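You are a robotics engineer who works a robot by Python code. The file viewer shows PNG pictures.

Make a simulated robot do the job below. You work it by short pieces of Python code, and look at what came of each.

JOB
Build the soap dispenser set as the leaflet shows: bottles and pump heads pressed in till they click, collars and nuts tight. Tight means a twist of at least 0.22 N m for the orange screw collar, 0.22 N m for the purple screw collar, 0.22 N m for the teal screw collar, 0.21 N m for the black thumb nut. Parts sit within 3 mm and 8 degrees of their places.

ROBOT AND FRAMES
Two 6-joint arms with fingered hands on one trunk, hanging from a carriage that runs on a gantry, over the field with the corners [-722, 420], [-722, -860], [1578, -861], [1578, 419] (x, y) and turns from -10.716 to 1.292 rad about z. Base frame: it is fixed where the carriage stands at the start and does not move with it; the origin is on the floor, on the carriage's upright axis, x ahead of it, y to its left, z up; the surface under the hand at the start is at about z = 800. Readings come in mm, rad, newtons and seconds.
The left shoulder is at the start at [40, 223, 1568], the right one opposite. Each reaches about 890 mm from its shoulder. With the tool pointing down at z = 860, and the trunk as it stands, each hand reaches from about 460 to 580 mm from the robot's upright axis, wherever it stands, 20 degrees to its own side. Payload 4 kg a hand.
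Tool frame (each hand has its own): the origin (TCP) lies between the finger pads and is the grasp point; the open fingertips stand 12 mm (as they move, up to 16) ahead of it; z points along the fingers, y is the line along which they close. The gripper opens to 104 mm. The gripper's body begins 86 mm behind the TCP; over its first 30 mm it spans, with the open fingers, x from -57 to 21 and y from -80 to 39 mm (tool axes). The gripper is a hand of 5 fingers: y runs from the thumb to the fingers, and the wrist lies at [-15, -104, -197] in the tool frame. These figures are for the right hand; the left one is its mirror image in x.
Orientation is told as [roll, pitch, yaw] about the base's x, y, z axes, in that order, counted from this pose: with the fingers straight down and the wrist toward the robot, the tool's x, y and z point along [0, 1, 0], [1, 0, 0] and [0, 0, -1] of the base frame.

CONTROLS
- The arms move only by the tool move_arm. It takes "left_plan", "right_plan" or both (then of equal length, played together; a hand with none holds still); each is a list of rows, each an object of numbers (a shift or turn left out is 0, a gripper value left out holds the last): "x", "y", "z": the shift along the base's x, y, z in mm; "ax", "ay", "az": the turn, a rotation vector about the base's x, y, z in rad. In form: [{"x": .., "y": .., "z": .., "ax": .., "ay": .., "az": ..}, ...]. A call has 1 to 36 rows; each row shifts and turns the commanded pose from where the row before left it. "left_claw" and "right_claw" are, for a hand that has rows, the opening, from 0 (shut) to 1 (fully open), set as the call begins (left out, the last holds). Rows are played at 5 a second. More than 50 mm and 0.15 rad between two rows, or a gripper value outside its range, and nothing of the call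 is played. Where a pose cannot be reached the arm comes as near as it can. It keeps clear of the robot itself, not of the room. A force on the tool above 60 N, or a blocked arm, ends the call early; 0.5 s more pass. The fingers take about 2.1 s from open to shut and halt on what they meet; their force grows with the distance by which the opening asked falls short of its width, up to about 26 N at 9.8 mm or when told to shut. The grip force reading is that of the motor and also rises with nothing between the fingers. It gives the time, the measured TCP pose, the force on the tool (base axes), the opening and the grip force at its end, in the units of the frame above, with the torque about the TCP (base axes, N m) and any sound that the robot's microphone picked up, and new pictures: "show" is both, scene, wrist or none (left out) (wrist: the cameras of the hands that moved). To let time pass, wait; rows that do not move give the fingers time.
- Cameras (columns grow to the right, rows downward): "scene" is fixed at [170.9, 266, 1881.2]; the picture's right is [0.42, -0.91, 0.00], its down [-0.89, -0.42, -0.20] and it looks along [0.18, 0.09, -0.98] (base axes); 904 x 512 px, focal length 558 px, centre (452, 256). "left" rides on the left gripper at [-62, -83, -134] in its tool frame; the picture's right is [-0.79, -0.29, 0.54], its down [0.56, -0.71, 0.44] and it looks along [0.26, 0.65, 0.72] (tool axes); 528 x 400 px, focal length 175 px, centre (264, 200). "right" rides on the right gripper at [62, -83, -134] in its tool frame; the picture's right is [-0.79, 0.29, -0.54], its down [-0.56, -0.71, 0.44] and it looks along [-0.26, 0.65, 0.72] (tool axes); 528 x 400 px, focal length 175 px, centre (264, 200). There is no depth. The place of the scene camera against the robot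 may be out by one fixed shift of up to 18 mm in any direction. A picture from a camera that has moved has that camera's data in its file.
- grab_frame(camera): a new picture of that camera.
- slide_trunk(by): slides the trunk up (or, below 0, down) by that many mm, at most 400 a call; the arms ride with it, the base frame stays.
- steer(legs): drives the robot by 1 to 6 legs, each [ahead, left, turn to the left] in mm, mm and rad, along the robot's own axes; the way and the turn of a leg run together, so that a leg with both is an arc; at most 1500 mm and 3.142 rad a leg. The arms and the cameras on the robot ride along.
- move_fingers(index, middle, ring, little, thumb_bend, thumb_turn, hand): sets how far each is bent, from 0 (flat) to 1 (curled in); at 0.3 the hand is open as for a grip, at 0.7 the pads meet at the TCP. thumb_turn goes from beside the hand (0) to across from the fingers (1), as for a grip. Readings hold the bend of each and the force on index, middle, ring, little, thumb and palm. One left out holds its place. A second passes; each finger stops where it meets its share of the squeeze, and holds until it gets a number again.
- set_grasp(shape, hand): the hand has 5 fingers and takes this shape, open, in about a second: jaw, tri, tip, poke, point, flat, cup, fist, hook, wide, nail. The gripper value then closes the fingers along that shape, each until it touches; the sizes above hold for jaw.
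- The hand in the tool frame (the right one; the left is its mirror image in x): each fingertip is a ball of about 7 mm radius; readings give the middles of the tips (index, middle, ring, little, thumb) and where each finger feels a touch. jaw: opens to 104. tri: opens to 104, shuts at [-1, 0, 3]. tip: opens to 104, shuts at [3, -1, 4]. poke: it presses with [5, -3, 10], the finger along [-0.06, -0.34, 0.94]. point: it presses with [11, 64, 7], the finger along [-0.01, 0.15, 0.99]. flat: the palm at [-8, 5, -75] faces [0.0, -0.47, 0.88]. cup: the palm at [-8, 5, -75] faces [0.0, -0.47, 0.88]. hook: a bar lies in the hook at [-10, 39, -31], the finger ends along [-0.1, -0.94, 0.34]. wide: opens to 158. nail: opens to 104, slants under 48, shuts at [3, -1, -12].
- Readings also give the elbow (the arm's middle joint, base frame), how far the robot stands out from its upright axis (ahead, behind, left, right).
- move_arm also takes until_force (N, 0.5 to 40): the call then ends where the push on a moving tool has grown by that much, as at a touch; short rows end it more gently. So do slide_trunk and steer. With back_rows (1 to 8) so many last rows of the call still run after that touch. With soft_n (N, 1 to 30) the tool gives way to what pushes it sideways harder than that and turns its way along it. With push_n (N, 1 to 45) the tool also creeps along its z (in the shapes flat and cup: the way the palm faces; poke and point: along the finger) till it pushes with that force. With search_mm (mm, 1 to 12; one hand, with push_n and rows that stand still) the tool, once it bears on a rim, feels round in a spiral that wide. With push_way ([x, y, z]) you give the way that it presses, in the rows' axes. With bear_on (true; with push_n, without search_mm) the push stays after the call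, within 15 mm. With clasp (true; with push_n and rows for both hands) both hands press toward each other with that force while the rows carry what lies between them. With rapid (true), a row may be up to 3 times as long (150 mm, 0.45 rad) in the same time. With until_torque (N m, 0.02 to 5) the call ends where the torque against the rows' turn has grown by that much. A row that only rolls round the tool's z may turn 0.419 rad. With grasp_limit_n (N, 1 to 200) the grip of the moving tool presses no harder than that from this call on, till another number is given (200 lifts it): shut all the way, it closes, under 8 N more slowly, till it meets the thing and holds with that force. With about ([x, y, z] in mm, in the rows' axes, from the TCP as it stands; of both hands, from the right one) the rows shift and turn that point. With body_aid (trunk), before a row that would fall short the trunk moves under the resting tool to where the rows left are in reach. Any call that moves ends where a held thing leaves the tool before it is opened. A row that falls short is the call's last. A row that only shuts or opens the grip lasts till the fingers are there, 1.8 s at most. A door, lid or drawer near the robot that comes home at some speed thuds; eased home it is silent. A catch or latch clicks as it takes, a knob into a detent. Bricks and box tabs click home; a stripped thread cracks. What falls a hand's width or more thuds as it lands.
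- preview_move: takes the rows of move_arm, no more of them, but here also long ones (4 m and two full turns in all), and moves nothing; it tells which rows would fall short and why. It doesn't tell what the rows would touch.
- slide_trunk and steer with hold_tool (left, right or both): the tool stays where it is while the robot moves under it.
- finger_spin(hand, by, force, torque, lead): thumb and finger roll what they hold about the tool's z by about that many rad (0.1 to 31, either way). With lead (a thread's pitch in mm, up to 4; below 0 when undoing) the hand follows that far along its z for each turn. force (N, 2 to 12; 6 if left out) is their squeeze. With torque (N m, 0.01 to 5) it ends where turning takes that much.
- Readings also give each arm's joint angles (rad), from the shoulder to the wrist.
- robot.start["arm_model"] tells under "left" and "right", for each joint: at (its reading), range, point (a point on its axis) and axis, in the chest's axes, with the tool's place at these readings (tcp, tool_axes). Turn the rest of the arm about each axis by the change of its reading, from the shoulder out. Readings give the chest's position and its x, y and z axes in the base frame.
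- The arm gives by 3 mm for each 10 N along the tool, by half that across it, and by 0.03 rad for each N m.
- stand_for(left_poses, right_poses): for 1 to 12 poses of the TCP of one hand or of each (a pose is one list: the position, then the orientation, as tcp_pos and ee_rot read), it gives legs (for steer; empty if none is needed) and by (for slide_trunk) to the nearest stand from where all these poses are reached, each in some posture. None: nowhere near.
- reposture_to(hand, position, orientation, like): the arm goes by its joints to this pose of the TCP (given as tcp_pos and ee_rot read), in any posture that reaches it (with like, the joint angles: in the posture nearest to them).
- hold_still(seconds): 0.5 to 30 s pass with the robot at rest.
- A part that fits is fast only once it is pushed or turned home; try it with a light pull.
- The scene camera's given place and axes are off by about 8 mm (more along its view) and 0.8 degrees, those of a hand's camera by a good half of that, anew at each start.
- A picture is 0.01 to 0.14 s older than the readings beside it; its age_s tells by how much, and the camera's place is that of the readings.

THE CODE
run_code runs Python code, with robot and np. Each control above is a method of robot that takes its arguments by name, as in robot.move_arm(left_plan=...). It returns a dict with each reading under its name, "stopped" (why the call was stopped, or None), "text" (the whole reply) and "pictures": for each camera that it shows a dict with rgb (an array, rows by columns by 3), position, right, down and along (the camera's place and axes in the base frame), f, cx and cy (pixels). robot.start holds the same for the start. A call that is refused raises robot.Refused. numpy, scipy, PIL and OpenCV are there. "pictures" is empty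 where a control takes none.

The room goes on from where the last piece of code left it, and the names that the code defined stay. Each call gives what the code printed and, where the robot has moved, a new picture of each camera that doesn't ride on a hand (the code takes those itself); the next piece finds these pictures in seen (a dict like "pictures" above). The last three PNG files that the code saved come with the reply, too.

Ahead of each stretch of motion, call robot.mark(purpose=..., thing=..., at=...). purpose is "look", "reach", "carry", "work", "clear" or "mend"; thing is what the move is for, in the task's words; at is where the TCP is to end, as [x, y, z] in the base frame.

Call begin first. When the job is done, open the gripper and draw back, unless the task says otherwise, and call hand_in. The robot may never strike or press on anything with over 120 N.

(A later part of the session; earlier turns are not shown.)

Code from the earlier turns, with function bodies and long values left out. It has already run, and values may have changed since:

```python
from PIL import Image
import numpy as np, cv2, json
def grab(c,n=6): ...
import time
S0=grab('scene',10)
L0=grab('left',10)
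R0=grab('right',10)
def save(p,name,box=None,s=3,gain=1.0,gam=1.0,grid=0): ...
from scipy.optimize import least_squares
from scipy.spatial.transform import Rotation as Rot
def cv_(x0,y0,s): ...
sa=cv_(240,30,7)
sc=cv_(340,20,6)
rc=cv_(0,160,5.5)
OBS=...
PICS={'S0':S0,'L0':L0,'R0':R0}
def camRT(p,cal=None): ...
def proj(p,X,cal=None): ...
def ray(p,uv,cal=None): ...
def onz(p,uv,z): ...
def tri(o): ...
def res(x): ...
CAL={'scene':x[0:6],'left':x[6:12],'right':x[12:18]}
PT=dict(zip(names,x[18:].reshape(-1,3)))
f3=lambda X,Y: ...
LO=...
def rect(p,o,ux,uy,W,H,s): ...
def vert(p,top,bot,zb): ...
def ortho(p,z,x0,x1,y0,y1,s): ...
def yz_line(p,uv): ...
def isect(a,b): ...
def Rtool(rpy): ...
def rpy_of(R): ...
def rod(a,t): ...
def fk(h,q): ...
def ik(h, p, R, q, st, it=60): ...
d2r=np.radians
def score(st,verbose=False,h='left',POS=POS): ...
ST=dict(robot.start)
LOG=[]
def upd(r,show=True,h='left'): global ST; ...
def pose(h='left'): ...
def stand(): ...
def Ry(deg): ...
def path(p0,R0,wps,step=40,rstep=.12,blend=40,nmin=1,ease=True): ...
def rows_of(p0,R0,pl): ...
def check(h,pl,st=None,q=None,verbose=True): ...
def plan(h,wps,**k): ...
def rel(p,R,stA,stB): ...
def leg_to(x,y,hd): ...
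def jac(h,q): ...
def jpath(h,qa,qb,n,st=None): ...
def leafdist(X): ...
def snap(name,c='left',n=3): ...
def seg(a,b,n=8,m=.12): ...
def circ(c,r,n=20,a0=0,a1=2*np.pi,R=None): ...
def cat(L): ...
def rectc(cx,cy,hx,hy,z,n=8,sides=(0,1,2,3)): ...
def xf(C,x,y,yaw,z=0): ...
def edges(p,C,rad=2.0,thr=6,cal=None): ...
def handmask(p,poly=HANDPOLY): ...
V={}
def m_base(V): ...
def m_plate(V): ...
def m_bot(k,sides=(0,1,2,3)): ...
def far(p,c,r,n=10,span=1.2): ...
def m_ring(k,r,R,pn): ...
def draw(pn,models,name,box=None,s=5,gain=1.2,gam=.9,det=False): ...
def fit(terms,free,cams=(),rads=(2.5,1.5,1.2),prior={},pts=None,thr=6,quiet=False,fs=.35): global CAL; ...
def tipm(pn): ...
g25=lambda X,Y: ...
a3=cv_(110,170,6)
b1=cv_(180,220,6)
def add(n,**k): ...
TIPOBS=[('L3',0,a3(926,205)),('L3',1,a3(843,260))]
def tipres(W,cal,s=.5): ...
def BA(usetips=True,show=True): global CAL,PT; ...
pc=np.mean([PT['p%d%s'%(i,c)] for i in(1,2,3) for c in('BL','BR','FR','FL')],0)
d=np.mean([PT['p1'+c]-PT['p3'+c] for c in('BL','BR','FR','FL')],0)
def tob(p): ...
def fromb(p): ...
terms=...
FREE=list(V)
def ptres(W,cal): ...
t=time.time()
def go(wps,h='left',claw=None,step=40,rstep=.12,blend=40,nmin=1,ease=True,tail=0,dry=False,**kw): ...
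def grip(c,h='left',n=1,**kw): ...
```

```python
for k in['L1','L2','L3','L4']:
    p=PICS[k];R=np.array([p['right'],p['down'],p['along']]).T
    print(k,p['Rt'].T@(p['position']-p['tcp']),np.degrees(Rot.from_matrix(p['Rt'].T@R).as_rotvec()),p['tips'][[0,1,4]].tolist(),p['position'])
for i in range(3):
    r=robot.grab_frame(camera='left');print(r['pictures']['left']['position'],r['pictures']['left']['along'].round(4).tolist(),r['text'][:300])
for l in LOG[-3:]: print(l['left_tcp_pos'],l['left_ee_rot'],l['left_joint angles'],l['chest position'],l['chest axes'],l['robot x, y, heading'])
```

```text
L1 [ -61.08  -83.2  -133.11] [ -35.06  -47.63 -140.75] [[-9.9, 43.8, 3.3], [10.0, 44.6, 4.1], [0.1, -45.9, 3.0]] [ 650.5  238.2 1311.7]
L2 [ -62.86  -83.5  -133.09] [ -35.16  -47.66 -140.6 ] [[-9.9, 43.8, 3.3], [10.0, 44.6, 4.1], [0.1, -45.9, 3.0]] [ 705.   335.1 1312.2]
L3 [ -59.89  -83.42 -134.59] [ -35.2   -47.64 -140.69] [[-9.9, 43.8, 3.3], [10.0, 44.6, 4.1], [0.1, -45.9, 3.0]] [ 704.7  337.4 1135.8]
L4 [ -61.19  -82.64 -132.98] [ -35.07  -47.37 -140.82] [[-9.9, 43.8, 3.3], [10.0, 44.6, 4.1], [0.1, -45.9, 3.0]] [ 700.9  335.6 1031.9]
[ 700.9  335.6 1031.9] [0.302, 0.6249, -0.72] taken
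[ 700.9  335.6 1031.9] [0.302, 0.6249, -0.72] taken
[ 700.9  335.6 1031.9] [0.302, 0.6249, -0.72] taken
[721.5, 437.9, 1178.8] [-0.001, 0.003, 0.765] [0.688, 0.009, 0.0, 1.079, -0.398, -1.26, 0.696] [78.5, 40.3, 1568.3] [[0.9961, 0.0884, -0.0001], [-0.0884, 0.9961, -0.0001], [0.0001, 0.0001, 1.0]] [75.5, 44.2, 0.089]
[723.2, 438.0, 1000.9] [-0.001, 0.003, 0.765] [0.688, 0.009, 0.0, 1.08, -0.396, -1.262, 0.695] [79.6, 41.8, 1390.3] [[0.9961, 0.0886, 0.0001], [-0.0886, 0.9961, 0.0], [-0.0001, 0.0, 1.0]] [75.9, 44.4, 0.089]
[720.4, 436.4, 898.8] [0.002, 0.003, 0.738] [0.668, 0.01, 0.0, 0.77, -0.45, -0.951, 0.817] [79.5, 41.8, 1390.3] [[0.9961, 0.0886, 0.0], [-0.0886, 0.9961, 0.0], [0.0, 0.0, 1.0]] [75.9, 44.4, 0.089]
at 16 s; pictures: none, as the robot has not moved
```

```python
MP=np.array([-61.8,-82.9,-133.6])
def Rcam(p):
    R=np.array([p['right'],p['down'],p['along']]).T;u,_,vt=np.linalg.svd(R);return u@vt
L0['tcp'],L0['Rt']=np.array(robot.start['left_tcp_pos']),Rtool(robot.start['left_ee_rot'])
MR=Rot.from_matrix([PICS[k]['Rt'].T@Rcam(PICS[k]) for k in['L0','L1','L2','L3','L4']]).mean().as_matrix()
print(MR.T)
def fuse(p,name):
    R=Rot.from_matrix([p['Rt'],Rcam(p)@MR.T]).mean().as_matrix()
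    p['TR']=R;p['Tp']=(p['tcp']+p['position']-R@MP)/2;p['name']=name;CAL[name]=np.zeros(6)
def tool(p,cal=None):
    d=(CAL if cal is None else cal)[p['name']];return p['Tp']+d[:3],Rot.from_rotvec(d[3:]).as_matrix()@p['TR']
def camRT(p,cal=None):
    cal=CAL if cal is None else cal
    d=cal[p['cam']]
    if 'TR' in p:
        tp,tR=tool(p,cal);R=tR@MR;t=tp+tR@MP
    else: R=Rcam(p);t=np.array(p['position'])
    return R@Rot.from_rotvec(d[3:]).as_matrix(),t+R@d[:3]
for k in['L0','L1','L2','L3','L4']: fuse(PICS[k],k)
def snap(name,c='left',n=3):
    p=grab(c,n);p['cam']=c
    if c=='left':
        p['tcp'],p['Rt']=pose(c);p['tips']=np.array(ST[c+'_fingertips']);fuse(p,name);handmask(p)
    PICS[name]=p;return p
SIG={'scene':[10,10,13,.009,.009,.009],'left':[3,3,3,.006,.006,.006],'right':[3,3,3,.006,.006,.006]}
class Held:
    "model given in the tool frame"
    def __init__(s,m): s.m=m
def mpts(pn,m,W,cal):
    if isinstance(m,Held):
        tp,tR=tool(PICS[pn],cal);X,T=m.m(W);return X@tR.T+tp,T@tR.T
    return m(W)
def fit(terms,free,cams=(),rads=(2.5,1.5,1.2),prior={},pts=None,thr=6,quiet=False,fs=.35,psig=(.55,.0013)):
    global CAL
    V0=dict(V)
    for rad in rads:
        E=[edges(PICS[pn],mpts(pn,m,V,CAL),rad,thr) for pn,m in terms]
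        def unpack(x):
            W=dict(V);W.update(zip(free,x));cal=dict(CAL)
            for i,c in enumerate(cams): cal[c]=x[len(free)+6*i:len(free)+6*i+6]
            return W,cal
        def res(x,split=False):
            W,cal=unpack(x);r=[]
            for (pn,m),(e,n,ok) in zip(terms,E): r.append(((proj(PICS[pn],mpts(pn,m,W,cal)[0],cal)-e)*n).sum(1)[ok])
            if split: return r
            r=np.concatenate(r)/fs if r else np.zeros(0); r=np.sign(r)*np.sqrt(np.log1p(r*r))*.7
            ex=[]
            for k in free:
                v=prior.get(k,10.);ex.append((W[k]-v[0])/v[1] if isinstance(v,tuple) else (W[k]-V0[k])/v)
            for c in cams: ex+=list(cal[c]/SIG.get(c,[psig[0]]*3+[psig[1]]*3))
            if pts: ex+=list(pts(W,cal))
            return np.r_[r,ex]
        x0=np.r_[[V[k] for k in free],np.ravel([CAL[c] for c in cams])]
        so=least_squares(res,x0,x_scale='jac',max_nfev=20,ftol=1e-5)
        W,CAL=unpack(so.x);V.update(W)
    sd=np.sqrt(np.abs(np.diag(np.linalg.pinv(so.jac.T@so.jac))))
    if not quiet:
        print(', '.join(f'{k}={V[k]:.2f}({s:.2f})' for k,s in zip(free,sd)))
        for i,c in enumerate(cams): print(c,CAL[c][:3],np.degrees(CAL[c][3:]),'sd',sd[len(free)+6*i:][:3],np.degrees(sd[len(free)+6*i+3:][:3]))
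        print(' '.join(f"{pn}:{len(r)}:{np.median(np.abs(r)):.2f}" for (pn,m),r in zip(terms,res(so.x,True)) if len(r)))
def tipres(W,cal,s=.5):
    r=[]
    for pn,i,uv in TIPOBS:
        p=PICS[pn];tp,tR=tool(p,cal);r+=list((proj(p,tp+tR@p['tips'][i],cal)-uv)/s)
    return r
def tipm(pn,idx=(0,1,4)):
    p=PICS[pn];L=[]
    for c in p['tips'][list(idx)]:
        z=(c-MP)/np.linalg.norm(c-MP);x=np.cross(z,[0,0,1]);x/=np.linalg.norm(x);L.append(circ(c,7,16,R=np.array([x,np.cross(z,x),z]).T))
    return Held(lambda V:cat(L))
def draw(pn,models,name,box=None,s=5,gain=1.2,gam=.9,det=False,grid=20):
    p=PICS[pn];a=p['rgb'];Cs=[mpts(pn,m,V,CAL) for m in models]
    if box is None:
        U=np.vstack([proj(p,C[0]) for C in Cs]);box=(max(0,U[:,0].min()-15),max(0,U[:,1].min()-15),min(a.shape[1],U[:,0].max()+15),min(a.shape[0],U[:,1].max()+15))
    box=[int(b) for b in box];save(p,name,box,s,gain,gam,grid);b=np.array(Image.open(name));print(name,'box',box,'s',s)
    for C in Cs:
        for u in proj(p,C[0]):
            if np.abs(u).max()<3000: cv2.circle(b,(int((u[0]-box[0]+.5)*s),int((u[1]-box[1]+.5)*s)),2,(255,0,0),-1)
        if det:
            e,n,ok=edges(p,C)
            for u in e[ok]: cv2.circle(b,(int((u[0]-box[0]+.5)*s),int((u[1]-box[1]+.5)*s)),1,(0,255,255),-1)
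    Image.fromarray(b).save(name)
handmask(PICS['L4'])
terms+=[('L4',m_bot('T',(0,2,1)))]
for k in('sx','sh','sl'): FREE.remove(k)
t=time.time()
fit(terms,FREE,('scene','left','right','L0','L1','L2','L3','L4'),rads=(1.8,),prior={'Oz':3.},pts=ptres);print(time.time()-t)
print(tool(PICS['L4'])[0])
```

```text
[[-0.79 -0.29  0.54]
 [ 0.56 -0.7   0.44]
 [ 0.26  0.65  0.72]]
bx=526.36(1.39), by=26.86(1.31), bw=-21.19(0.13), bz=825.93(1.25), pk=24.69(0.09), pitch=68.11(0.16), tx=-69.91(0.21), th=15.58(0.16), tl=95.80(0.24), px=455.33(0.87), py=480.13(0.81), pw=-0.05(0.13), pz=819.65(1.17), pH=22.37(0.13), pL=140.76(0.30), pr=14.74(0.08), ps=125.14(0.31), prs=4.06(0.14), Tx=720.86(0.69), Ty=435.85(0.98), Tw=42.44(0.68), Tz=935.46(1.17), Ox=639.94(1.59), Oy=574.09(1.16), Ow=7.90(1.46), Oz=938.61(2.87), Px=484.59(0.78), Py=679.54(0.79), Pw=47.50(1.69), Pz=939.24(1.25), bh=23.06(0.16), nh=26.08(0.43), nr=9.96(0.07), cPx=706.12(0.83), cPy=641.64(1.11), cPz=816.49(1.65), cTx=402.64(1.01), cTy=793.35(1.45), cTz=816.70(2.09), cOx=401.35(0.91), cOy=708.74(0.94), cOz=821.16(1.37), cr=6.93(0.13), cR=19.40(0.24), n1x=548.33(1.07), n1y=240.76(1.06), n1z=814.52(1.21), n2x=454.22(1.25), n2y=248.99(1.05), n2z=813.33(1.64), ur=4.44(0.12), uR=13.54(0.18)
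scene [-7.72  9.26 -8.91] [0.19 0.04 0.01] sd [2.92 2.88 2.38] [0.15 0.15 0.11]
left [-3.2  -3.86  2.87] [0.27 0.   0.28] sd [0.49 0.51 1.63] [0.09 0.1  0.11]
right [-1.07  2.97 -2.57] [-0.23 -0.39 -0.36] sd [1.4  1.25 1.37] [0.17 0.18 0.13]
L0 [ 0.04 -0.17 -0.27] [ 0.01  0.03 -0.  ] sd [0.52 0.51 0.48] [0.06 0.07 0.06]
L1 [0.09 0.55 0.37] [ 0.02 -0.    0.  ] sd [0.41 0.39 0.42] [0.06 0.06 0.05]
L2 [0.07 0.22 0.05] [-0.01 -0.01  0.03] sd [0.4  0.4  0.45] [0.06 0.06 0.05]
L3 [ 0.15 -0.44 -0.05] [ 0.   -0.02 -0.05] sd [0.39 0.39 0.43] [0.06 0.06 0.05]
L4 [-0.17 -0.16 -0.1 ] [ 0. -0. -0.] sd [0.54 0.54 0.55] [0.07 0.07 0.07]
S1:118:0.16 L0:134:0.06 R0:87:0.11 S2:120:0.08 S1:120:0.09 L0:97:0.10 L1:108:0.10 L2:53:0.09 L3:22:0.21 S1:41:0.17 L0:37:0.11 L1:43:0.09 L2:41:0.09 L3:35:0.19 S1:24:0.12 L1:24:0.13 L2:24:0.07 L3:24:0.12 S1:37:0.13 S1:44:0.14 S1:24:0.16 L1:24:0.07 L2:24:0.06 L3:24:0.10 S1:24:0.09 L1:18:0.19 L2:24:0.09 S1:24:0.17 L0:14:0.14 S1:21:0.11 L0:24:0.09 L1:24:0.21 R0:24:0.14 S1:19:0.08 L0:24:0.09 L4:2:1.89
33.42249417304993
[720.02 436.48 898.32]
at 16 s; pictures: none, as the robot has not moved
```

```python
draw('L4',[m_bot('T'),tipm('L4')],'a.png',(200,180,350,320),8,det=True)
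draw('L3',[m_bot('T'),tipm('L3')],'b.png',(220,180,360,320),8,det=True)
```

```text
a.png box [200, 180, 350, 320] s 8
b.png box [220, 180, 360, 320] s 8
at 16 s; pictures: a.png, b.png
```

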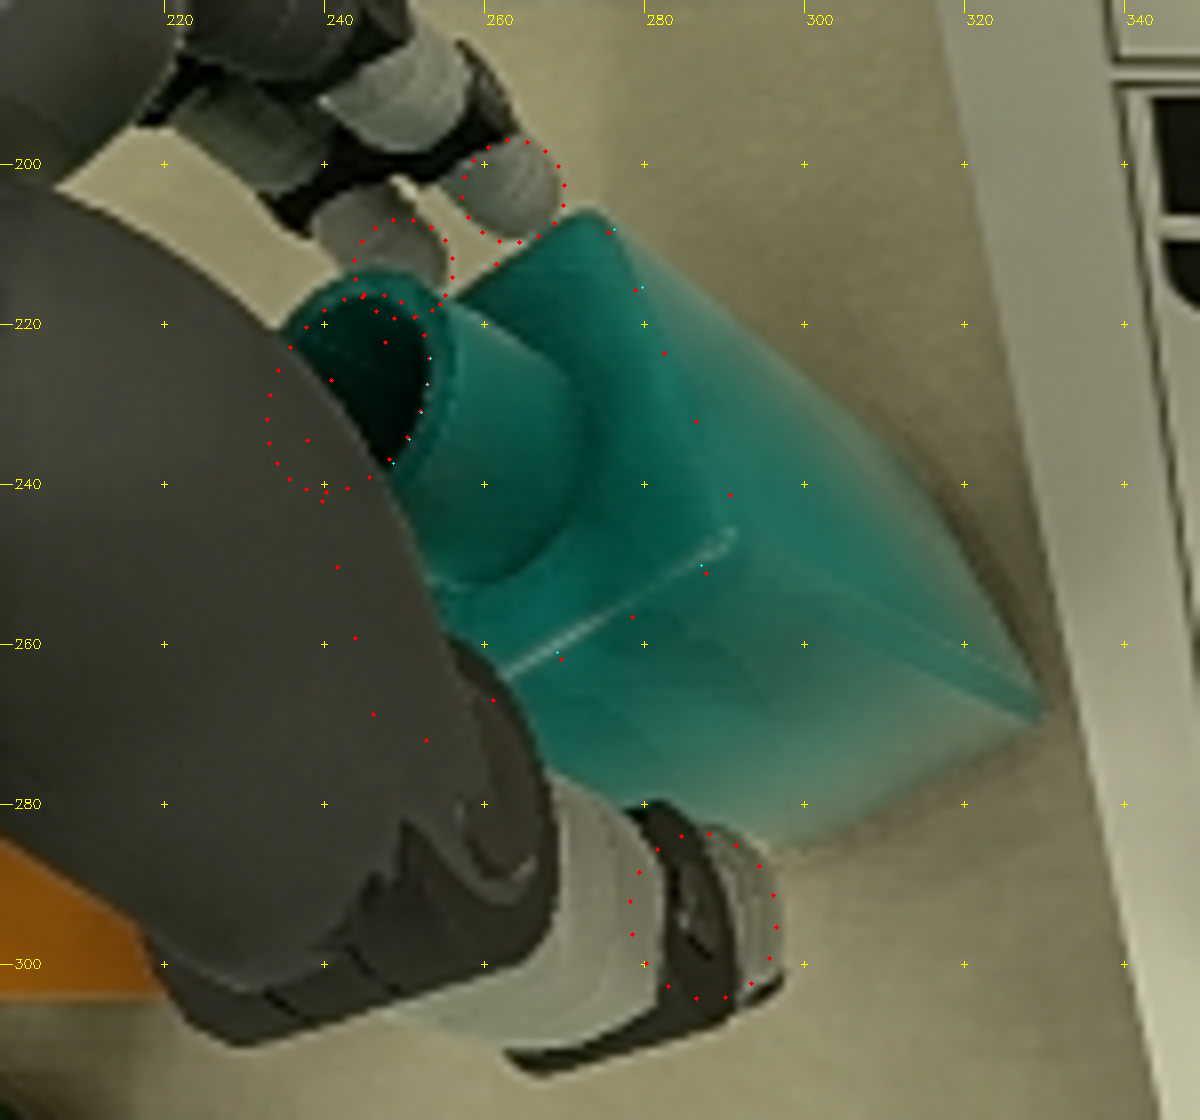

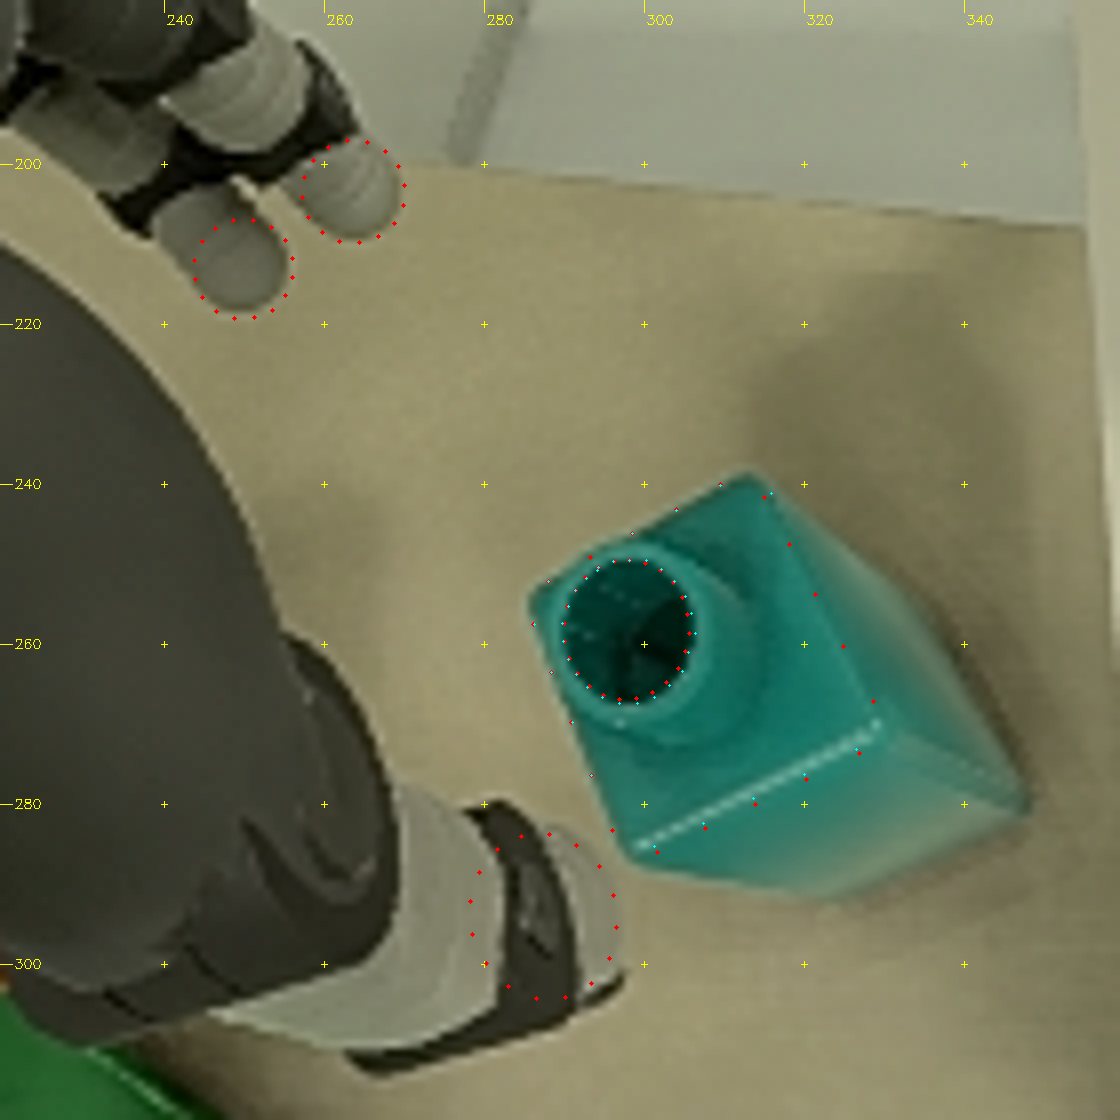

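```python
HANDPOLY=np.array([(0,208),(40,190),(130,170),(190,150),(215,155),(223,180),(210,203),(236,220),(248,238),(256,258),(268,275),(292,280),(299,304),(266,316),(222,313),(176,274),(140,330),(72,385),(70,400),(0,400)])
def handmask(p,poly=None):
    m=np.zeros((400,528),np.uint8);cv2.fillPoly(m,[np.array(HANDPOLY if poly is None else poly,np.int32)],1);p['mask']=m
handmask(PICS['L4'])
grip(0)
print([ (k,v) for k,v in LOG[-1].items() if 'touch' in k or 'feel' in k])
snap('L5')
draw('L5',[m_bot('T'),tipm('L5')],'a.png',(200,180,350,320),8)
```

```text
t17.5 stop=None p=[720.6 436.3 899.2] rpy=[ 0.1  0.1 42.3] F=[0.8, -0.1, 0.5] M=[-0.03, -0.03, 0.03] w=44.6 gf=13.4 ff=[1.3, 0.1, 0.1, 0.0, 1.1, 0.1]
   left_mean force: [0.15, 0.07, -0.04]
   left_touch: [[-8.4, 21.1, 4.7], -, -, -, [0.1, -26.8, 2.9]]
   right_mean force: [0.0, 0.03, -0.14]
   left joints allow a turn about the tool's z of: [1.222, -0.524]
   tips [[-8.6, 27.2, 4.7], [10.4, 28.3, 3.1], [26.3, -6.5, -55.9], [42.0, -8.8, -61.9], [1.6, -33.7, 3.5]]
[('left_touch', [[-8.4, 21.1, 4.7], None, None, None, [0.1, -26.8, 2.9]])]
a.png box [200, 180, 350, 320] s 8
at 17 s; pictures: scene, a.png
```

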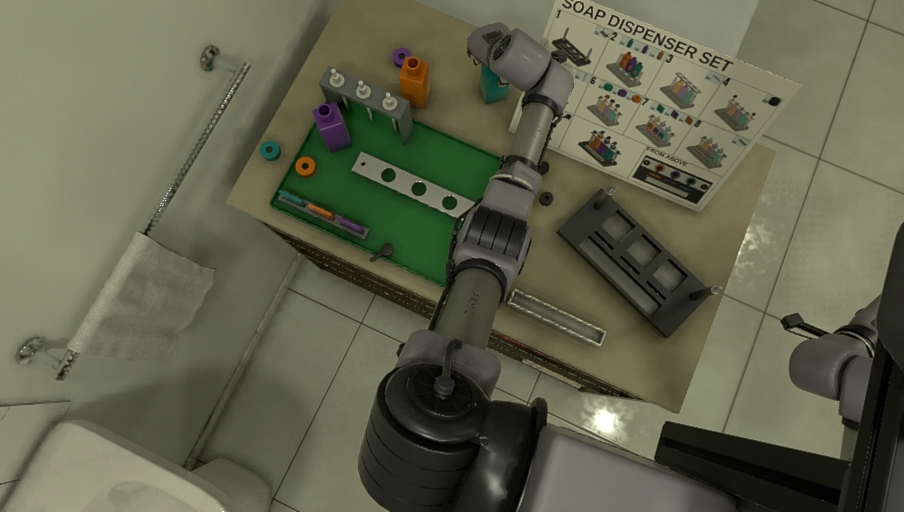

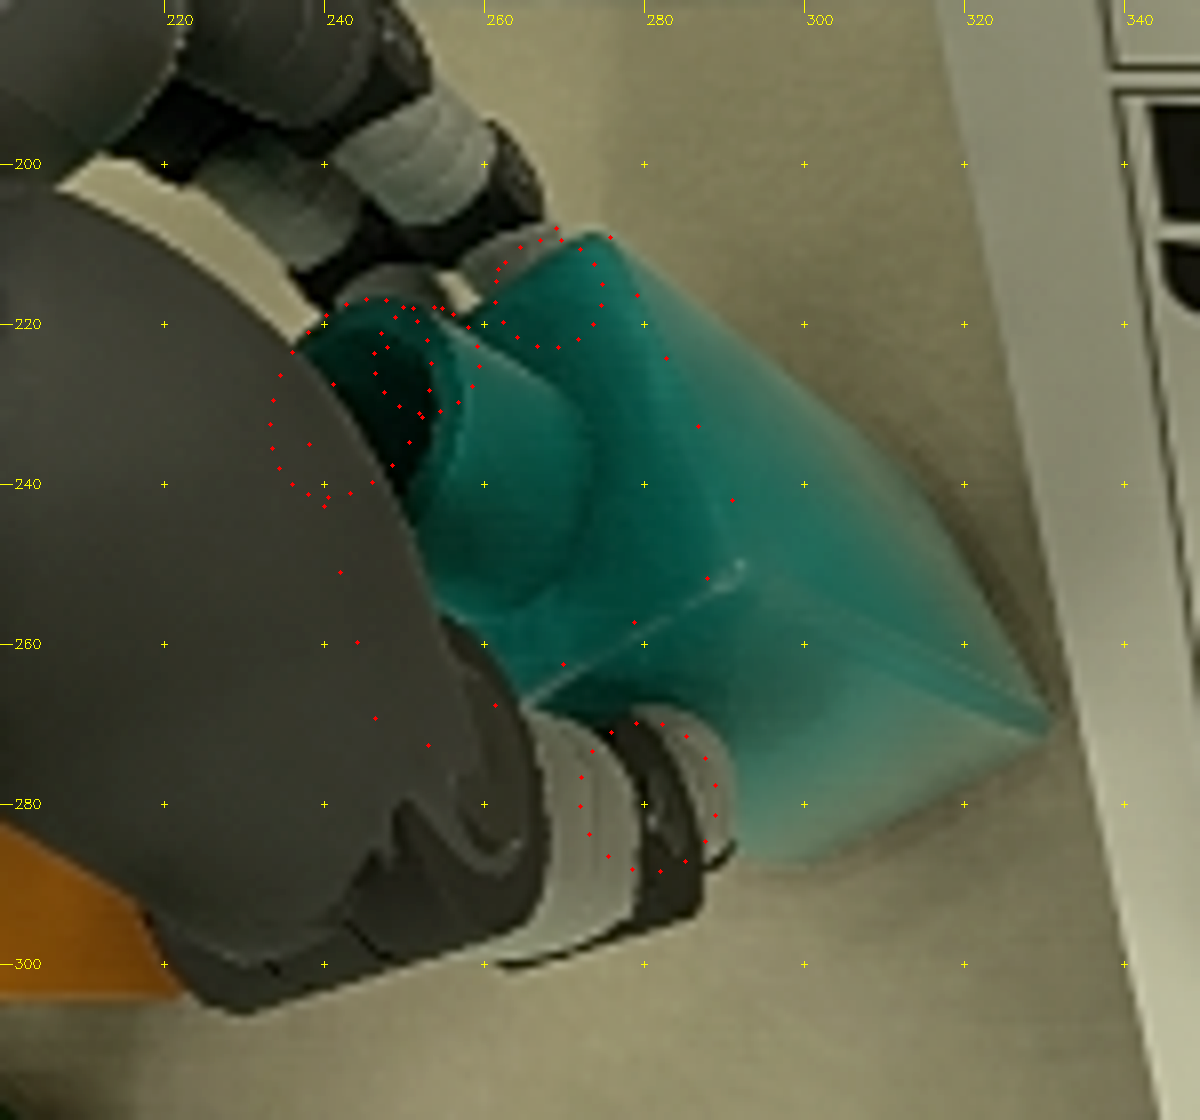

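```python
upd(robot.hold_still(seconds=0.6));print(ST['left_fingertips'])
```

```text
t18.1 stop=None p=[720.3 436.2 898.9] rpy=[ 0.1  0.2 42.3] F=[0.4, 0.4, -0.8] M=[-0.03, 0.04, 0.0] w=37.8 gf=25.9 ff=[13.6, 12.2, 0.0, 0.1, 26.0, 0.0]
   left_mean force: [-0.17, 0.11, 0.1]
   left_touch: [[-7.8, 21.3, 4.1], [9.9, 23.3, 3.8], -, -, [1.2, -24.9, 3.3]]
   right_mean force: [-0.19, -0.16, -0.46]
[[-7.7, 25.5, 3.9], [8.5, 26.4, 4.3], [25.8, -6.3, -59.8], [42.5, -9.0, -64.6], [0.6, -29.2, 3.3]]
at 18 s; pictures: scene
```

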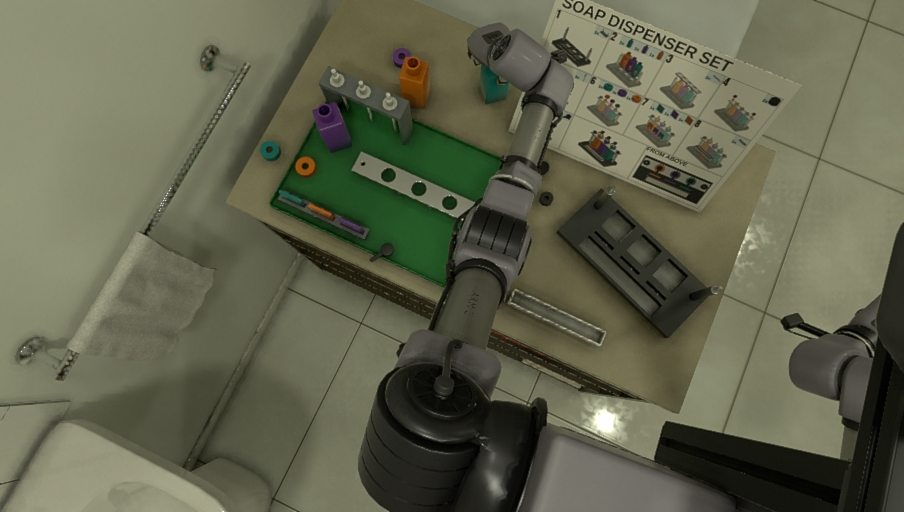

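```python
def stand_at(p,hd,rx=480,ry=310):
    c=np.array(p[:2])-rod([0,0,1],d2r(hd))[:2,:2]@[rx,ry];return (c[0],c[1],d2r(hd),stand()[3])
def true_stand():
    c=ST['chest position'];return (c[0],c[1],float(np.arctan2(ST['chest axes'][0][1],ST['chest axes'][0][0])),c[2])
stand=true_stand
def drive(st):
    r=upd(robot.steer(legs=[leg_to(*st[:3])]));print('   stand',np.round(stand(),3),'wanted',np.round(st,3));return r
P3=fromb([0,-V['pitch'],0]);SP3=stand_at(P3,-21);print(P3,SP3)
p1,R1=rel((P3[0],P3[1],1055),Ry(V['bw']),SP3,stand());print(p1)
robot.mark(purpose='carry',thing='teal bottle',at=[P3[0],P3[1],905])
p0,R0_=pose()
go([(p0+[0,0,50],None),((660,415,1030),Ry(28)),(p1,R1)],step=35,blend=40)
snap('L6')
drive(SP3)
snap('L7');snap('S4','scene')
draw('L7',[m_base],'a.png',(150,150,450,400),5)
```

```text
[501.74 -36.64   0.  ] (np.float64(-57.47295875891177), np.float64(-154.0344926422689), np.float64(-0.3665191429188092), 1390.3)
[ 530.15  393.01 1055.  ]
t20.6 stop=None p=[ 529.7  390.7 1055.9] rpy=[ 0.  -0.4  5.3] F=[0.5, -0.3, -1.0] M=[0.02, 0.0, 0.01] w=36.6 gf=26.5 ff=[13.7, 12.5, 0.0, 0.0, 26.2, 0.0]
   left_touch: [[-7.5, 22.1, 4.4], [9.8, 22.0, 4.3], -, -, [0.2, -25.8, 2.7]]
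   left joints allow a turn about the tool's z of: [1.571, -1.571]
t22.7 stop=None p=[ 501.   -46.8 1054.3] rpy=[ -0.1  -0.3 -21.9] F=[-0.2, -0.1, -0.4] M=[0.02, 0.02, 0.0] w=35.9 gf=25.6 ff=[13.2, 12.2, 0.1, 0.0, 25.4, 0.0]
   left_touch: [[-7.1, 22.4, 4.0], [9.5, 22.1, 4.1], -, -, [-2.5, -26.5, 3.1]]
   stand [ -61.   -153.5    -0.39 1389.8 ] wanted [ -57.47 -154.03   -0.37 1390.3 ]
a.png box [150, 150, 450, 400] s 5
at 23 s; pictures: scene, a.png
```

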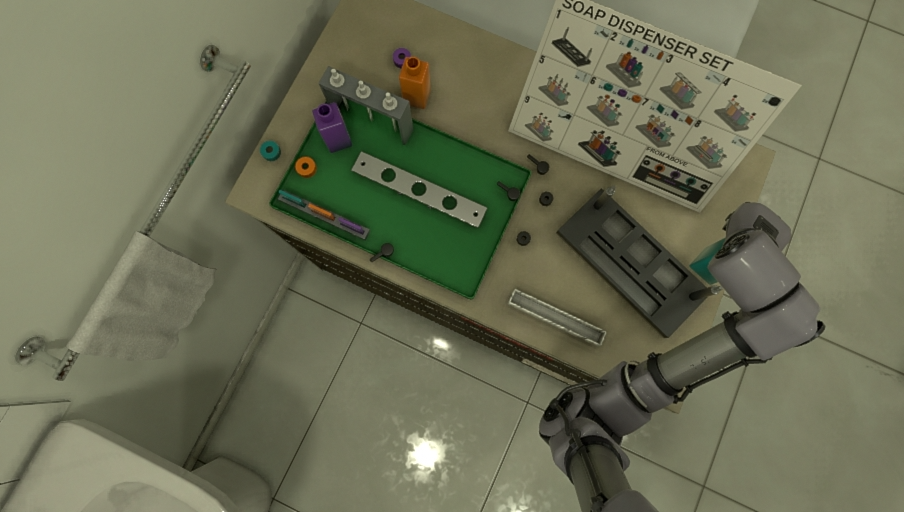

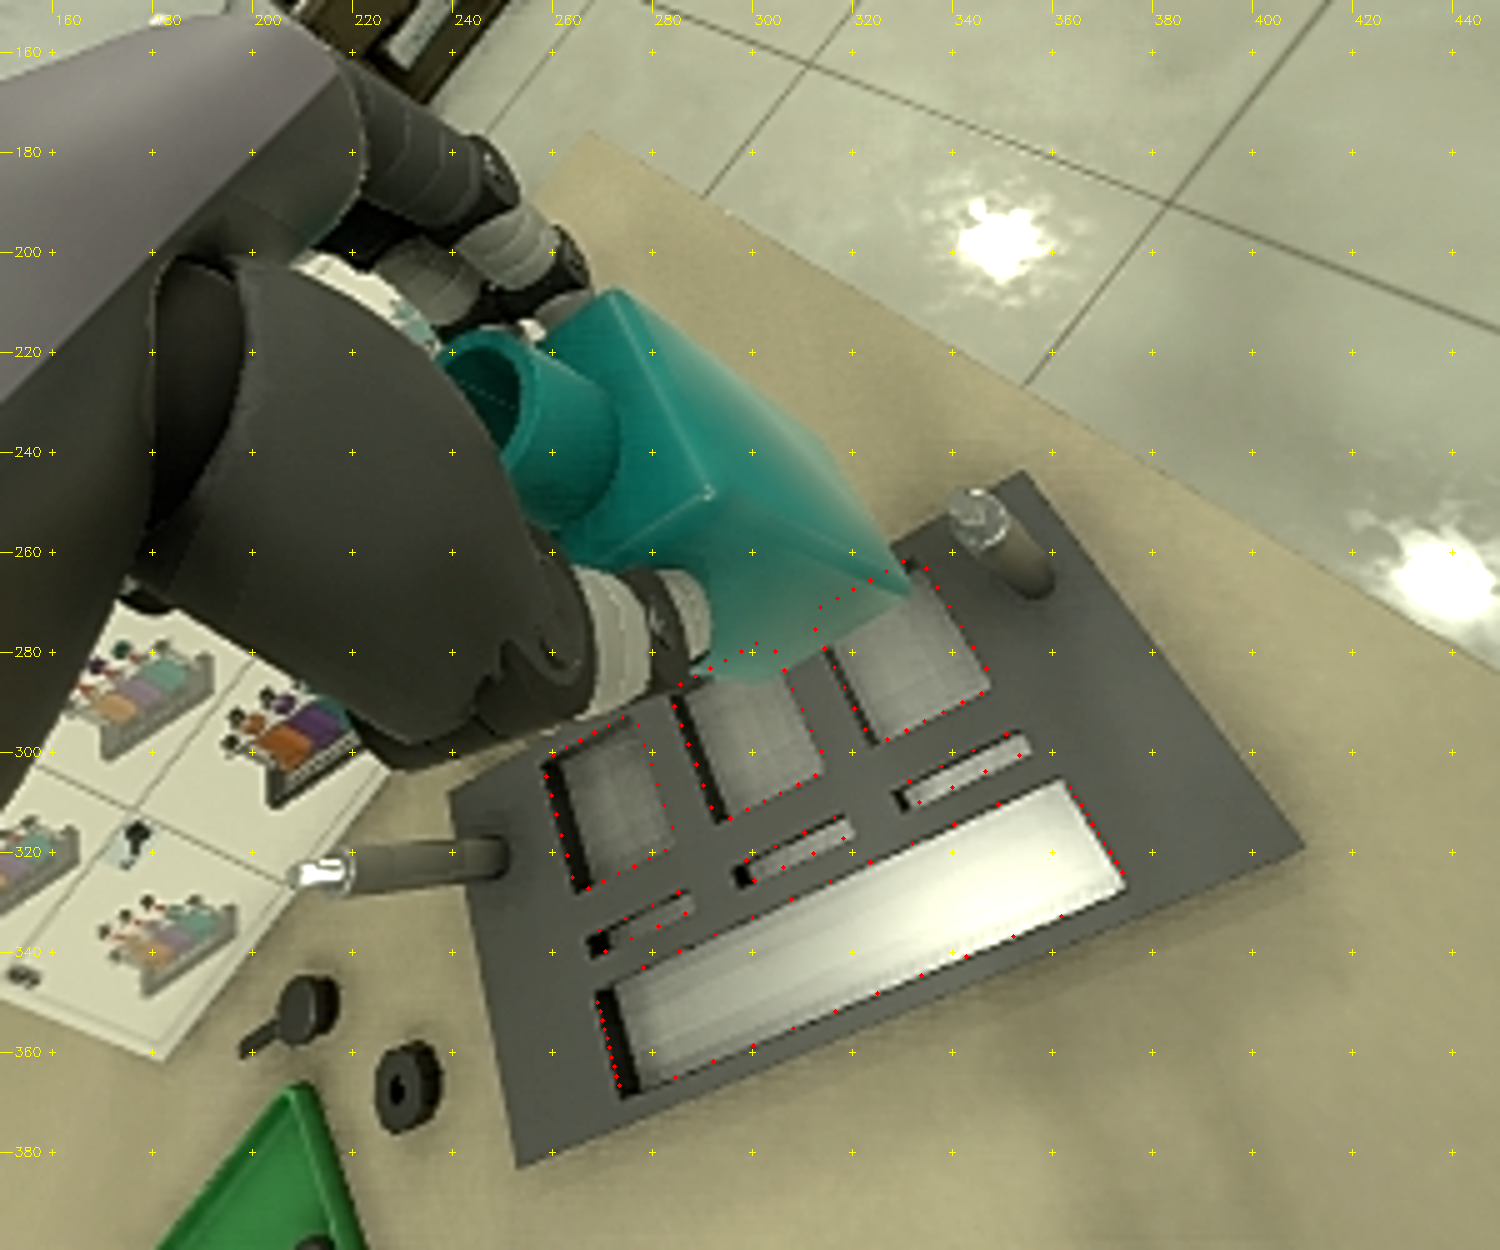

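```python
V.update(bH=134.,e1=22.6,e2=22.6,e3=22.6,e4=23.,nR=12.8)
def bot_local(V):
    # origin at the mouth, axes as the tool's (z down); camera sits at -x,-y
    h=V['bH'];L=[circ((0,0,0),V['nr'],12,d2r(100),d2r(260)),circ((0,0,0),V['nR'],6,d2r(70),d2r(140)),
      seg((-V['e1'],V['e1'],V['nh']+4),(-V['e1'],V['e1'],h-40),8,.02),
      seg((-18,-V['e2'],h),(14,-V['e2'],h),9,.02),seg((-V['e3'],-18,h),(-V['e3'],12,h),9,.02),
      seg((-19,V['e4'],V['nh']),(-4,V['e4'],V['nh']),5,.02)]
    return cat(L)
def m_hb(V):
    X,T=bot_local(V);R=Rot.from_rotvec(d2r([V['hrx'],V['hry'],V['hrz']])).as_matrix();c=np.array([0,0,40.])
    return (X-c)@R.T+[V['hx'],V['hy'],V['hz']]+c,T@R.T
HB=Held(m_hb);HK=['hx','hy','hz','hrx','hry','hrz']
tp,tR=tool(PICS['L4']);m=tR.T@(np.array([V['Tx'],V['Ty'],V['Tz']])-tp);rv=np.degrees(Rot.from_matrix(tR.T@Ry(V['Tw'])).as_rotvec());print(m,rv)
V.update(zip(HK,[*m,*rv]))
def m_botfull(k):
    def f(V):
        X,T=bot_local(V);R=Ry(V[k+'w']);return X@R.T+[V[k+'x'],V[k+'y'],V[k+'z']],T@R.T
    return f
fit([('L4',m_botfull('T')),('L3',m_botfull('T'))],['e1','e2','e3','e4','nR'],rads=(2,1.5),thr=4)
draw('L4',[m_botfull('T')],'a.png',(220,195,345,300),9,det=True)
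V['hy']-=2
fit([('L7',HB),('L6',HB)],HK,rads=(2.5,1.5),thr=4,prior=dict(hx=1.5,hy=2.,hz=1.,hrx=2.,hry=2.,hrz=1.5))
draw('L7',[HB],'b.png',(220,195,345,300),9,det=True)
```

```text
[ -0.97   0.03 -37.15] [-0.25 -0.1  -0.12]
e1=22.61(0.17), e2=21.80(0.22), e3=22.83(0.21), e4=22.89(0.21), nR=12.83(0.20)
L4:47:0.22 L3:49:0.25
a.png box [220, 195, 345, 300] s 9
hx=-1.11(0.29), hy=-2.70(0.50), hz=-38.11(0.72), hrx=-0.30(0.22), hry=-0.63(0.16), hrz=-0.89(0.56)
L7:47:0.31 L6:48:0.28
b.png box [220, 195, 345, 300] s 9
at 23 s; pictures: a.png, b.png
```

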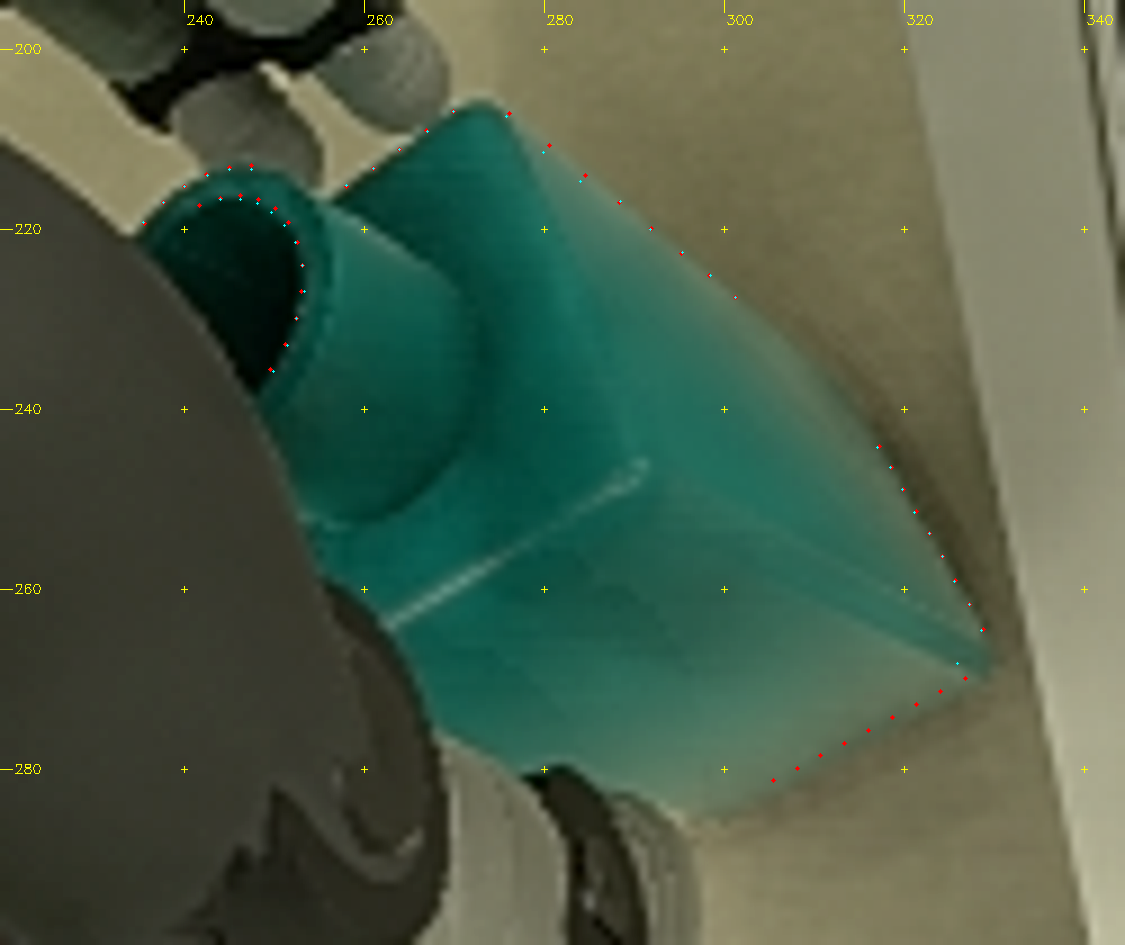

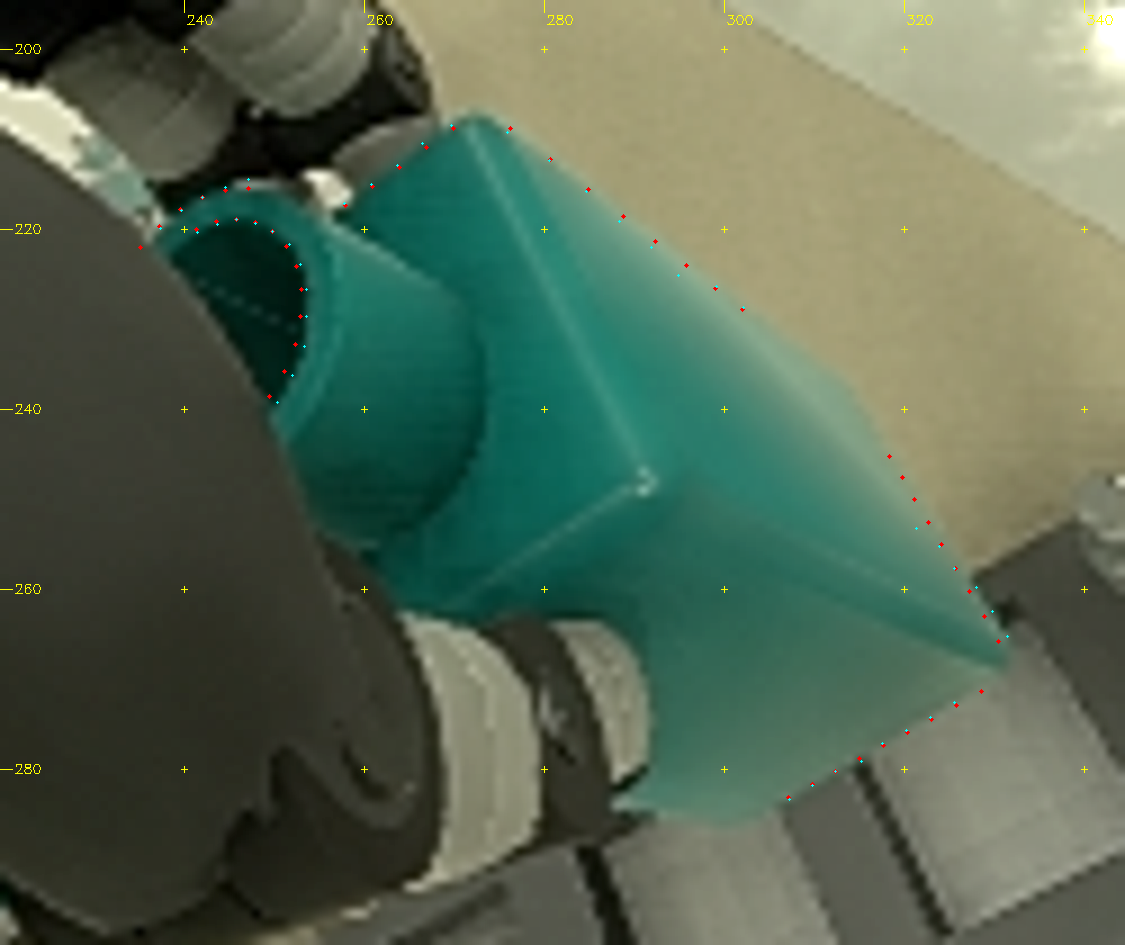

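```python
V.update(e2=22.8,e3=22.8,ox=-30.,oh=62.5,ol=144.)
def m_out(V): return xf(rectc(V['ox'],0,V['oh'],V['ol'],V['bz'],10,(1,2,3)),V['bx'],V['by'],V['bw'])
def addmask(p,poly): cv2.fillPoly(p['mask'],[np.array(poly,np.int32)],1)
addmask(PICS['L7'],[(230,215),(273,204),(316,236),(335,268),(305,289),(285,290),(230,305)])
terms=[t_ for t_ in terms if t_[0]!='L4']+[('L4',m_botfull('T')),('L7',m_base),('L7',m_out),('S4',m_base),('S4',m_plate),('R0',m_out)]
fit(terms,FREE+['sx','sh','ox','oh','ol'],('scene','left','right','L0','L1','L2','L3','L4','L7'),rads=(1.5,),prior={'Oz':3.},pts=ptres)
fit([('L7',HB)],HK,rads=(1.5,1.2),thr=4,prior=dict(hx=1.5,hy=2.,hz=1.,hrx=2.,hry=2.,hrz=1.5))
def held_pose(dz):
    R=Rot.from_rotvec(d2r([V['hrx'],V['hry'],V['hrz']])).as_matrix();c=np.array([0,0,40.])
    return R@(np.array([0,0,dz])-c)+[V['hx'],V['hy'],V['hz']]+c,R
def tcp_for(pt_tool,R_tool,target,Rt):
    R=Rt@R_tool.T;return np.array(target,float)-R@pt_tool,R
b,Rb=held_pose(V['bH']);print(b)
tg,Rg=tcp_for(b,Rb,fromb([0,-V['pitch'],V['bz']+12]),Ry(V['bw']));print(tg,np.degrees(rpy_of(Rg)))
```

```text
bx=527.18(0.91), by=28.27(0.66), bw=-21.12(0.10), bz=825.44(1.15), pk=24.57(0.07), pitch=67.97(0.11), tx=-69.69(0.17), th=15.37(0.11), tl=95.62(0.16), px=455.94(0.55), py=480.65(0.57), pw=-0.02(0.10), pz=819.43(1.05), pH=22.34(0.12), pL=140.49(0.23), pr=14.71(0.07), ps=124.89(0.25), prs=4.03(0.12), Tx=721.09(0.54), Ty=436.64(0.74), Tw=42.35(0.52), Tz=934.81(1.01), Ox=639.87(1.55), Oy=574.38(1.10), Ow=8.96(1.30), Oz=938.67(2.84), Px=484.85(0.61), Py=679.70(0.71), Pw=45.63(1.47), Pz=938.73(1.07), bh=23.09(0.13), nh=26.15(0.30), nr=9.97(0.07), cPx=706.15(0.73), cPy=642.05(0.99), cPz=816.43(1.53), cTx=403.09(0.82), cTy=793.16(1.38), cTz=816.63(1.99), cOx=401.86(0.68), cOy=708.72(0.82),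 cOz=821.08(1.20), cr=6.93(0.13), cR=19.36(0.23), n1x=549.00(0.69), n1y=241.75(0.63), n1z=814.18(1.14), n2x=454.98(0.88), n2y=249.89(0.65), n2z=813.11(1.57), ur=4.43(0.12), uR=13.54(0.18), sx=-41.74(0.16), sh=3.29(0.12), ox=-29.95(7.05), oh=62.20(7.05), ol=145.10(0.33)
scene [-7.55  9.37 -6.16] [ 0.25  0.02 -0.04] sd [2.6  2.67 1.43] [0.13 0.13 0.08]
left [-3.16 -4.04  4.37] [ 0.22 -0.03  0.26] sd [0.44 0.44 1.15] [0.08 0.08 0.07]
right [-2.2   2.58 -1.67] [-0.17 -0.42 -0.35] sd [1.03 1.02 1.14] [0.16 0.17 0.11]
L0 [ 0.22 -0.18 -0.24] [ 0.02  0.03 -0.01] sd [0.5  0.45 0.46] [0.06 0.06 0.05]
L1 [0.08 0.62 0.19] [ 0.02 -0.01 -0.01] sd [0.39 0.37 0.4 ] [0.05 0.06 0.05]
L2 [ 0.    0.19 -0.04] [-0.01 -0.02  0.03] sd [0.39 0.38 0.45] [0.06 0.06 0.05]
L3 [-0.01 -0.43 -0.02] [ 0.01 -0.02 -0.04] sd [0.33 0.35 0.39] [0.06 0.06 0.05]
L4 [-0.04 -0.09 -0.09] [-0.01  0.01 -0.  ] sd [0.36 0.41 0.47] [0.07 0.07 0.07]
L7 [-0.11 -0.16  0.23] [0.01 0.01 0.02] sd [0.48 0.51 0.49] [0.07 0.07 0.07]
S1:116:0.15 L0:134:0.06 R0:85:0.15 S2:120:0.11 S1:119:0.12 L0:97:0.11 L1:109:0.12 L2:53:0.12 L3:22:0.22 S1:41:0.15 L0:38:0.15 L1:43:0.10 L2:41:0.08 L3:39:0.24 S1:24:0.15 L1:24:0.13 L2:24:0.07 L3:24:0.13 S1:38:0.16 S1:43:0.12 S1:24:0.13 L1:24:0.12 L2:24:0.01 L3:24:0.08 S1:24:0.09 L1:18:0.15 L2:24:0.11 S1:24:0.12 L0:14:0.14 S1:21:0.10 L0:24:0.13 L1:24:0.18 R0:24:0.14 S1:19:0.04 L0:24:0.07 L4:40:0.13 L7:93:0.19 L7:27:0.11 S4:110:0.12 S4:120:0.11 R0:4:0.12
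hx=-1.11(1.50), hy=-2.70(2.00), hz=-38.11(1.00), hrx=-0.30(2.00), hry=-0.63(2.00), hrz=-0.89(1.50)

[-2.13 -2.2  95.89]
[505.61 -35.14 933.33] [  0.62   0.3  -22.01]
at 23 s; pictures: none, as the robot has not moved
```

```python
_edges=edges
def addmask(p,poly):
    p.setdefault('mask2',p['mask'].copy());cv2.fillPoly(p['mask2'],[np.array(poly,np.int32)],1)
BOTPOLY=[(230,215),(273,203),(317,235),(336,268),(305,290),(285,291),(230,305)]
handmask(PICS['L7']);addmask(PICS['L7'],BOTPOLY)
def edges_t(pn,m,rad,thr):
    p=PICS[pn];keep=p.get('mask')
    if not isinstance(m,Held) and 'mask2' in p: p['mask']=p['mask2']
    out=edges(p,mpts(pn,m,V,CAL),rad,thr);p['mask']=keep;return out
def fit(terms,free,cams=(),rads=(2.5,1.5,1.2),prior={},pts=None,thr=6,quiet=False,fs=.35,psig=(.55,.0013)):
    global CAL
    V0=dict(V)
    for rad in rads:
        E=[edges_t(pn,m,rad,thr) for pn,m in terms]
        def unpack(x):
            W=dict(V);W.update(zip(free,x));cal=dict(CAL)
            for i,c in enumerate(cams): cal[c]=x[len(free)+6*i:len(free)+6*i+6]
            return W,cal
        def res(x,split=False):
            W,cal=unpack(x);r=[]
            for (pn,m),(e,n,ok) in zip(terms,E): r.append(((proj(PICS[pn],mpts(pn,m,W,cal)[0],cal)-e)*n).sum(1)[ok])
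            if split: return r
            r=np.concatenate(r)/fs if r else np.zeros(0); r=np.sign(r)*np.sqrt(np.log1p(r*r))*.7
            ex=[]
            for k in free:
                v=prior.get(k,10.);ex.append((W[k]-v[0])/v[1] if isinstance(v,tuple) else (W[k]-V0[k])/v)
            for c in cams: ex+=list(cal[c]/SIG.get(c,[psig[0]]*3+[psig[1]]*3))
            if pts: ex+=list(pts(W,cal))
            return np.r_[r,ex]
        x0=np.r_[[V[k] for k in free],np.ravel([CAL[c] for c in cams])]
        so=least_squares(res,x0,x_scale='jac',max_nfev=20,ftol=1e-5)
        W,CAL=unpack(so.x);V.update(W)
    sd=np.sqrt(np.abs(np.diag(np.linalg.pinv(so.jac.T@so.jac))))
    if not quiet:
        if free: print(', '.join(f'{k}={V[k]:.2f}({s:.2f})' for k,s in zip(free,sd)))
        for i,c in enumerate(cams): print(c,CAL[c][:3],np.degrees(CAL[c][3:]),'sd',sd[len(free)+6*i:][:3])
        print(' '.join(f"{pn}:{len(r)}:{np.median(np.abs(r)):.2f}" for (pn,m),r in zip(terms,res(so.x,True)) if len(r)))
HP=dict(hx=1.5,hy=2.,hz=1.,hrx=2.,hry=2.,hrz=1.5)
fit([('L7',HB)],HK,rads=(1.5,1.2),thr=4,prior=HP)
b,Rb=held_pose(V['bH']);print(b)
tg,Rg=tcp_for(b,Rb,fromb([0,-V['pitch'],V['bz']+12]),Ry(V['bw']));print(tg,np.degrees(rpy_of(Rg)))
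def sync(pn):
    "take the tool pose fitted from picture pn as the present one"
    tp,tR=tool(PICS[pn]);ST['left_tcp_pos']=tp.tolist();ST['left_ee_rot']=rpy_of(tR).tolist()
sync('L7')
go([(tg+[0,0,85],Rg),(tg,None)],step=25,blend=15)
snap('L8');addmask(PICS['L8'],BOTPOLY)
fit([('L8',m_base),('L8',m_out),('L8',HB)],HK,('L8',),rads=(2,1.2),thr=4,prior=HP)
def report(pn,dz,target):
    b,Rb=held_pose(dz);tp,tR=tool(PICS[pn]);w=tp+tR@b
    print('part in base axes',tob(w),'off',tob(w)-target,'rpy',np.degrees(rpy_of(rod([0,0,1],-d2r(V['bw']))@tR@Rb)))
report('L8',V['bH'],[0,-V['pitch'],V['bz']])
draw('L8',[m_base,HB],'a.png',(200,180,450,400),5)
```

```text
hx=-1.48(0.31), hy=-2.31(0.52), hz=-37.99(0.75), hrx=-1.22(0.23), hry=-0.53(0.18), hrz=-2.73(0.65)
L7:43:0.12
[-2.3  -0.29 95.98]
[505.44 -34.76 933.41] [  0.5    1.23 -23.84]
t24.5 stop=None p=[505.3 -37.  933.5] rpy=[  0.5   1.1 -24.1] F=[0.5, 0.2, 0.0] M=[0.0, -0.01, -0.02] w=36.0 gf=25.7 ff=[12.9, 13.2, 0.0, 0.0, 26.0, 0.1]
   left_touch: [[-8.9, 22.6, 4.0], [8.9, 21.9, 4.4], -, -, [0.1, -25.6, 3.4]]
   left joints allow a turn about the tool's z of: [1.745, -2.094]
hx=-0.72(0.30), hy=-2.21(0.51), hz=-37.91(0.75), hrx=-1.00(0.23), hry=-0.66(0.17), hrz=-1.67(0.61)
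L8 [-0.34  0.61 -0.42] [0.   0.02 0.04] sd [0.17 0.18 0.28]
L8:62:0.17 L8:26:0.08 L8:44:0.15
part in base axes [ -0.49 -68.39 836.31] off [-0.49 -0.42 10.87] rpy [-0.12  0.14 -1.25]
a.png box [200, 180, 450, 400] s 5
at 24 s; pictures: scene, a.png
```

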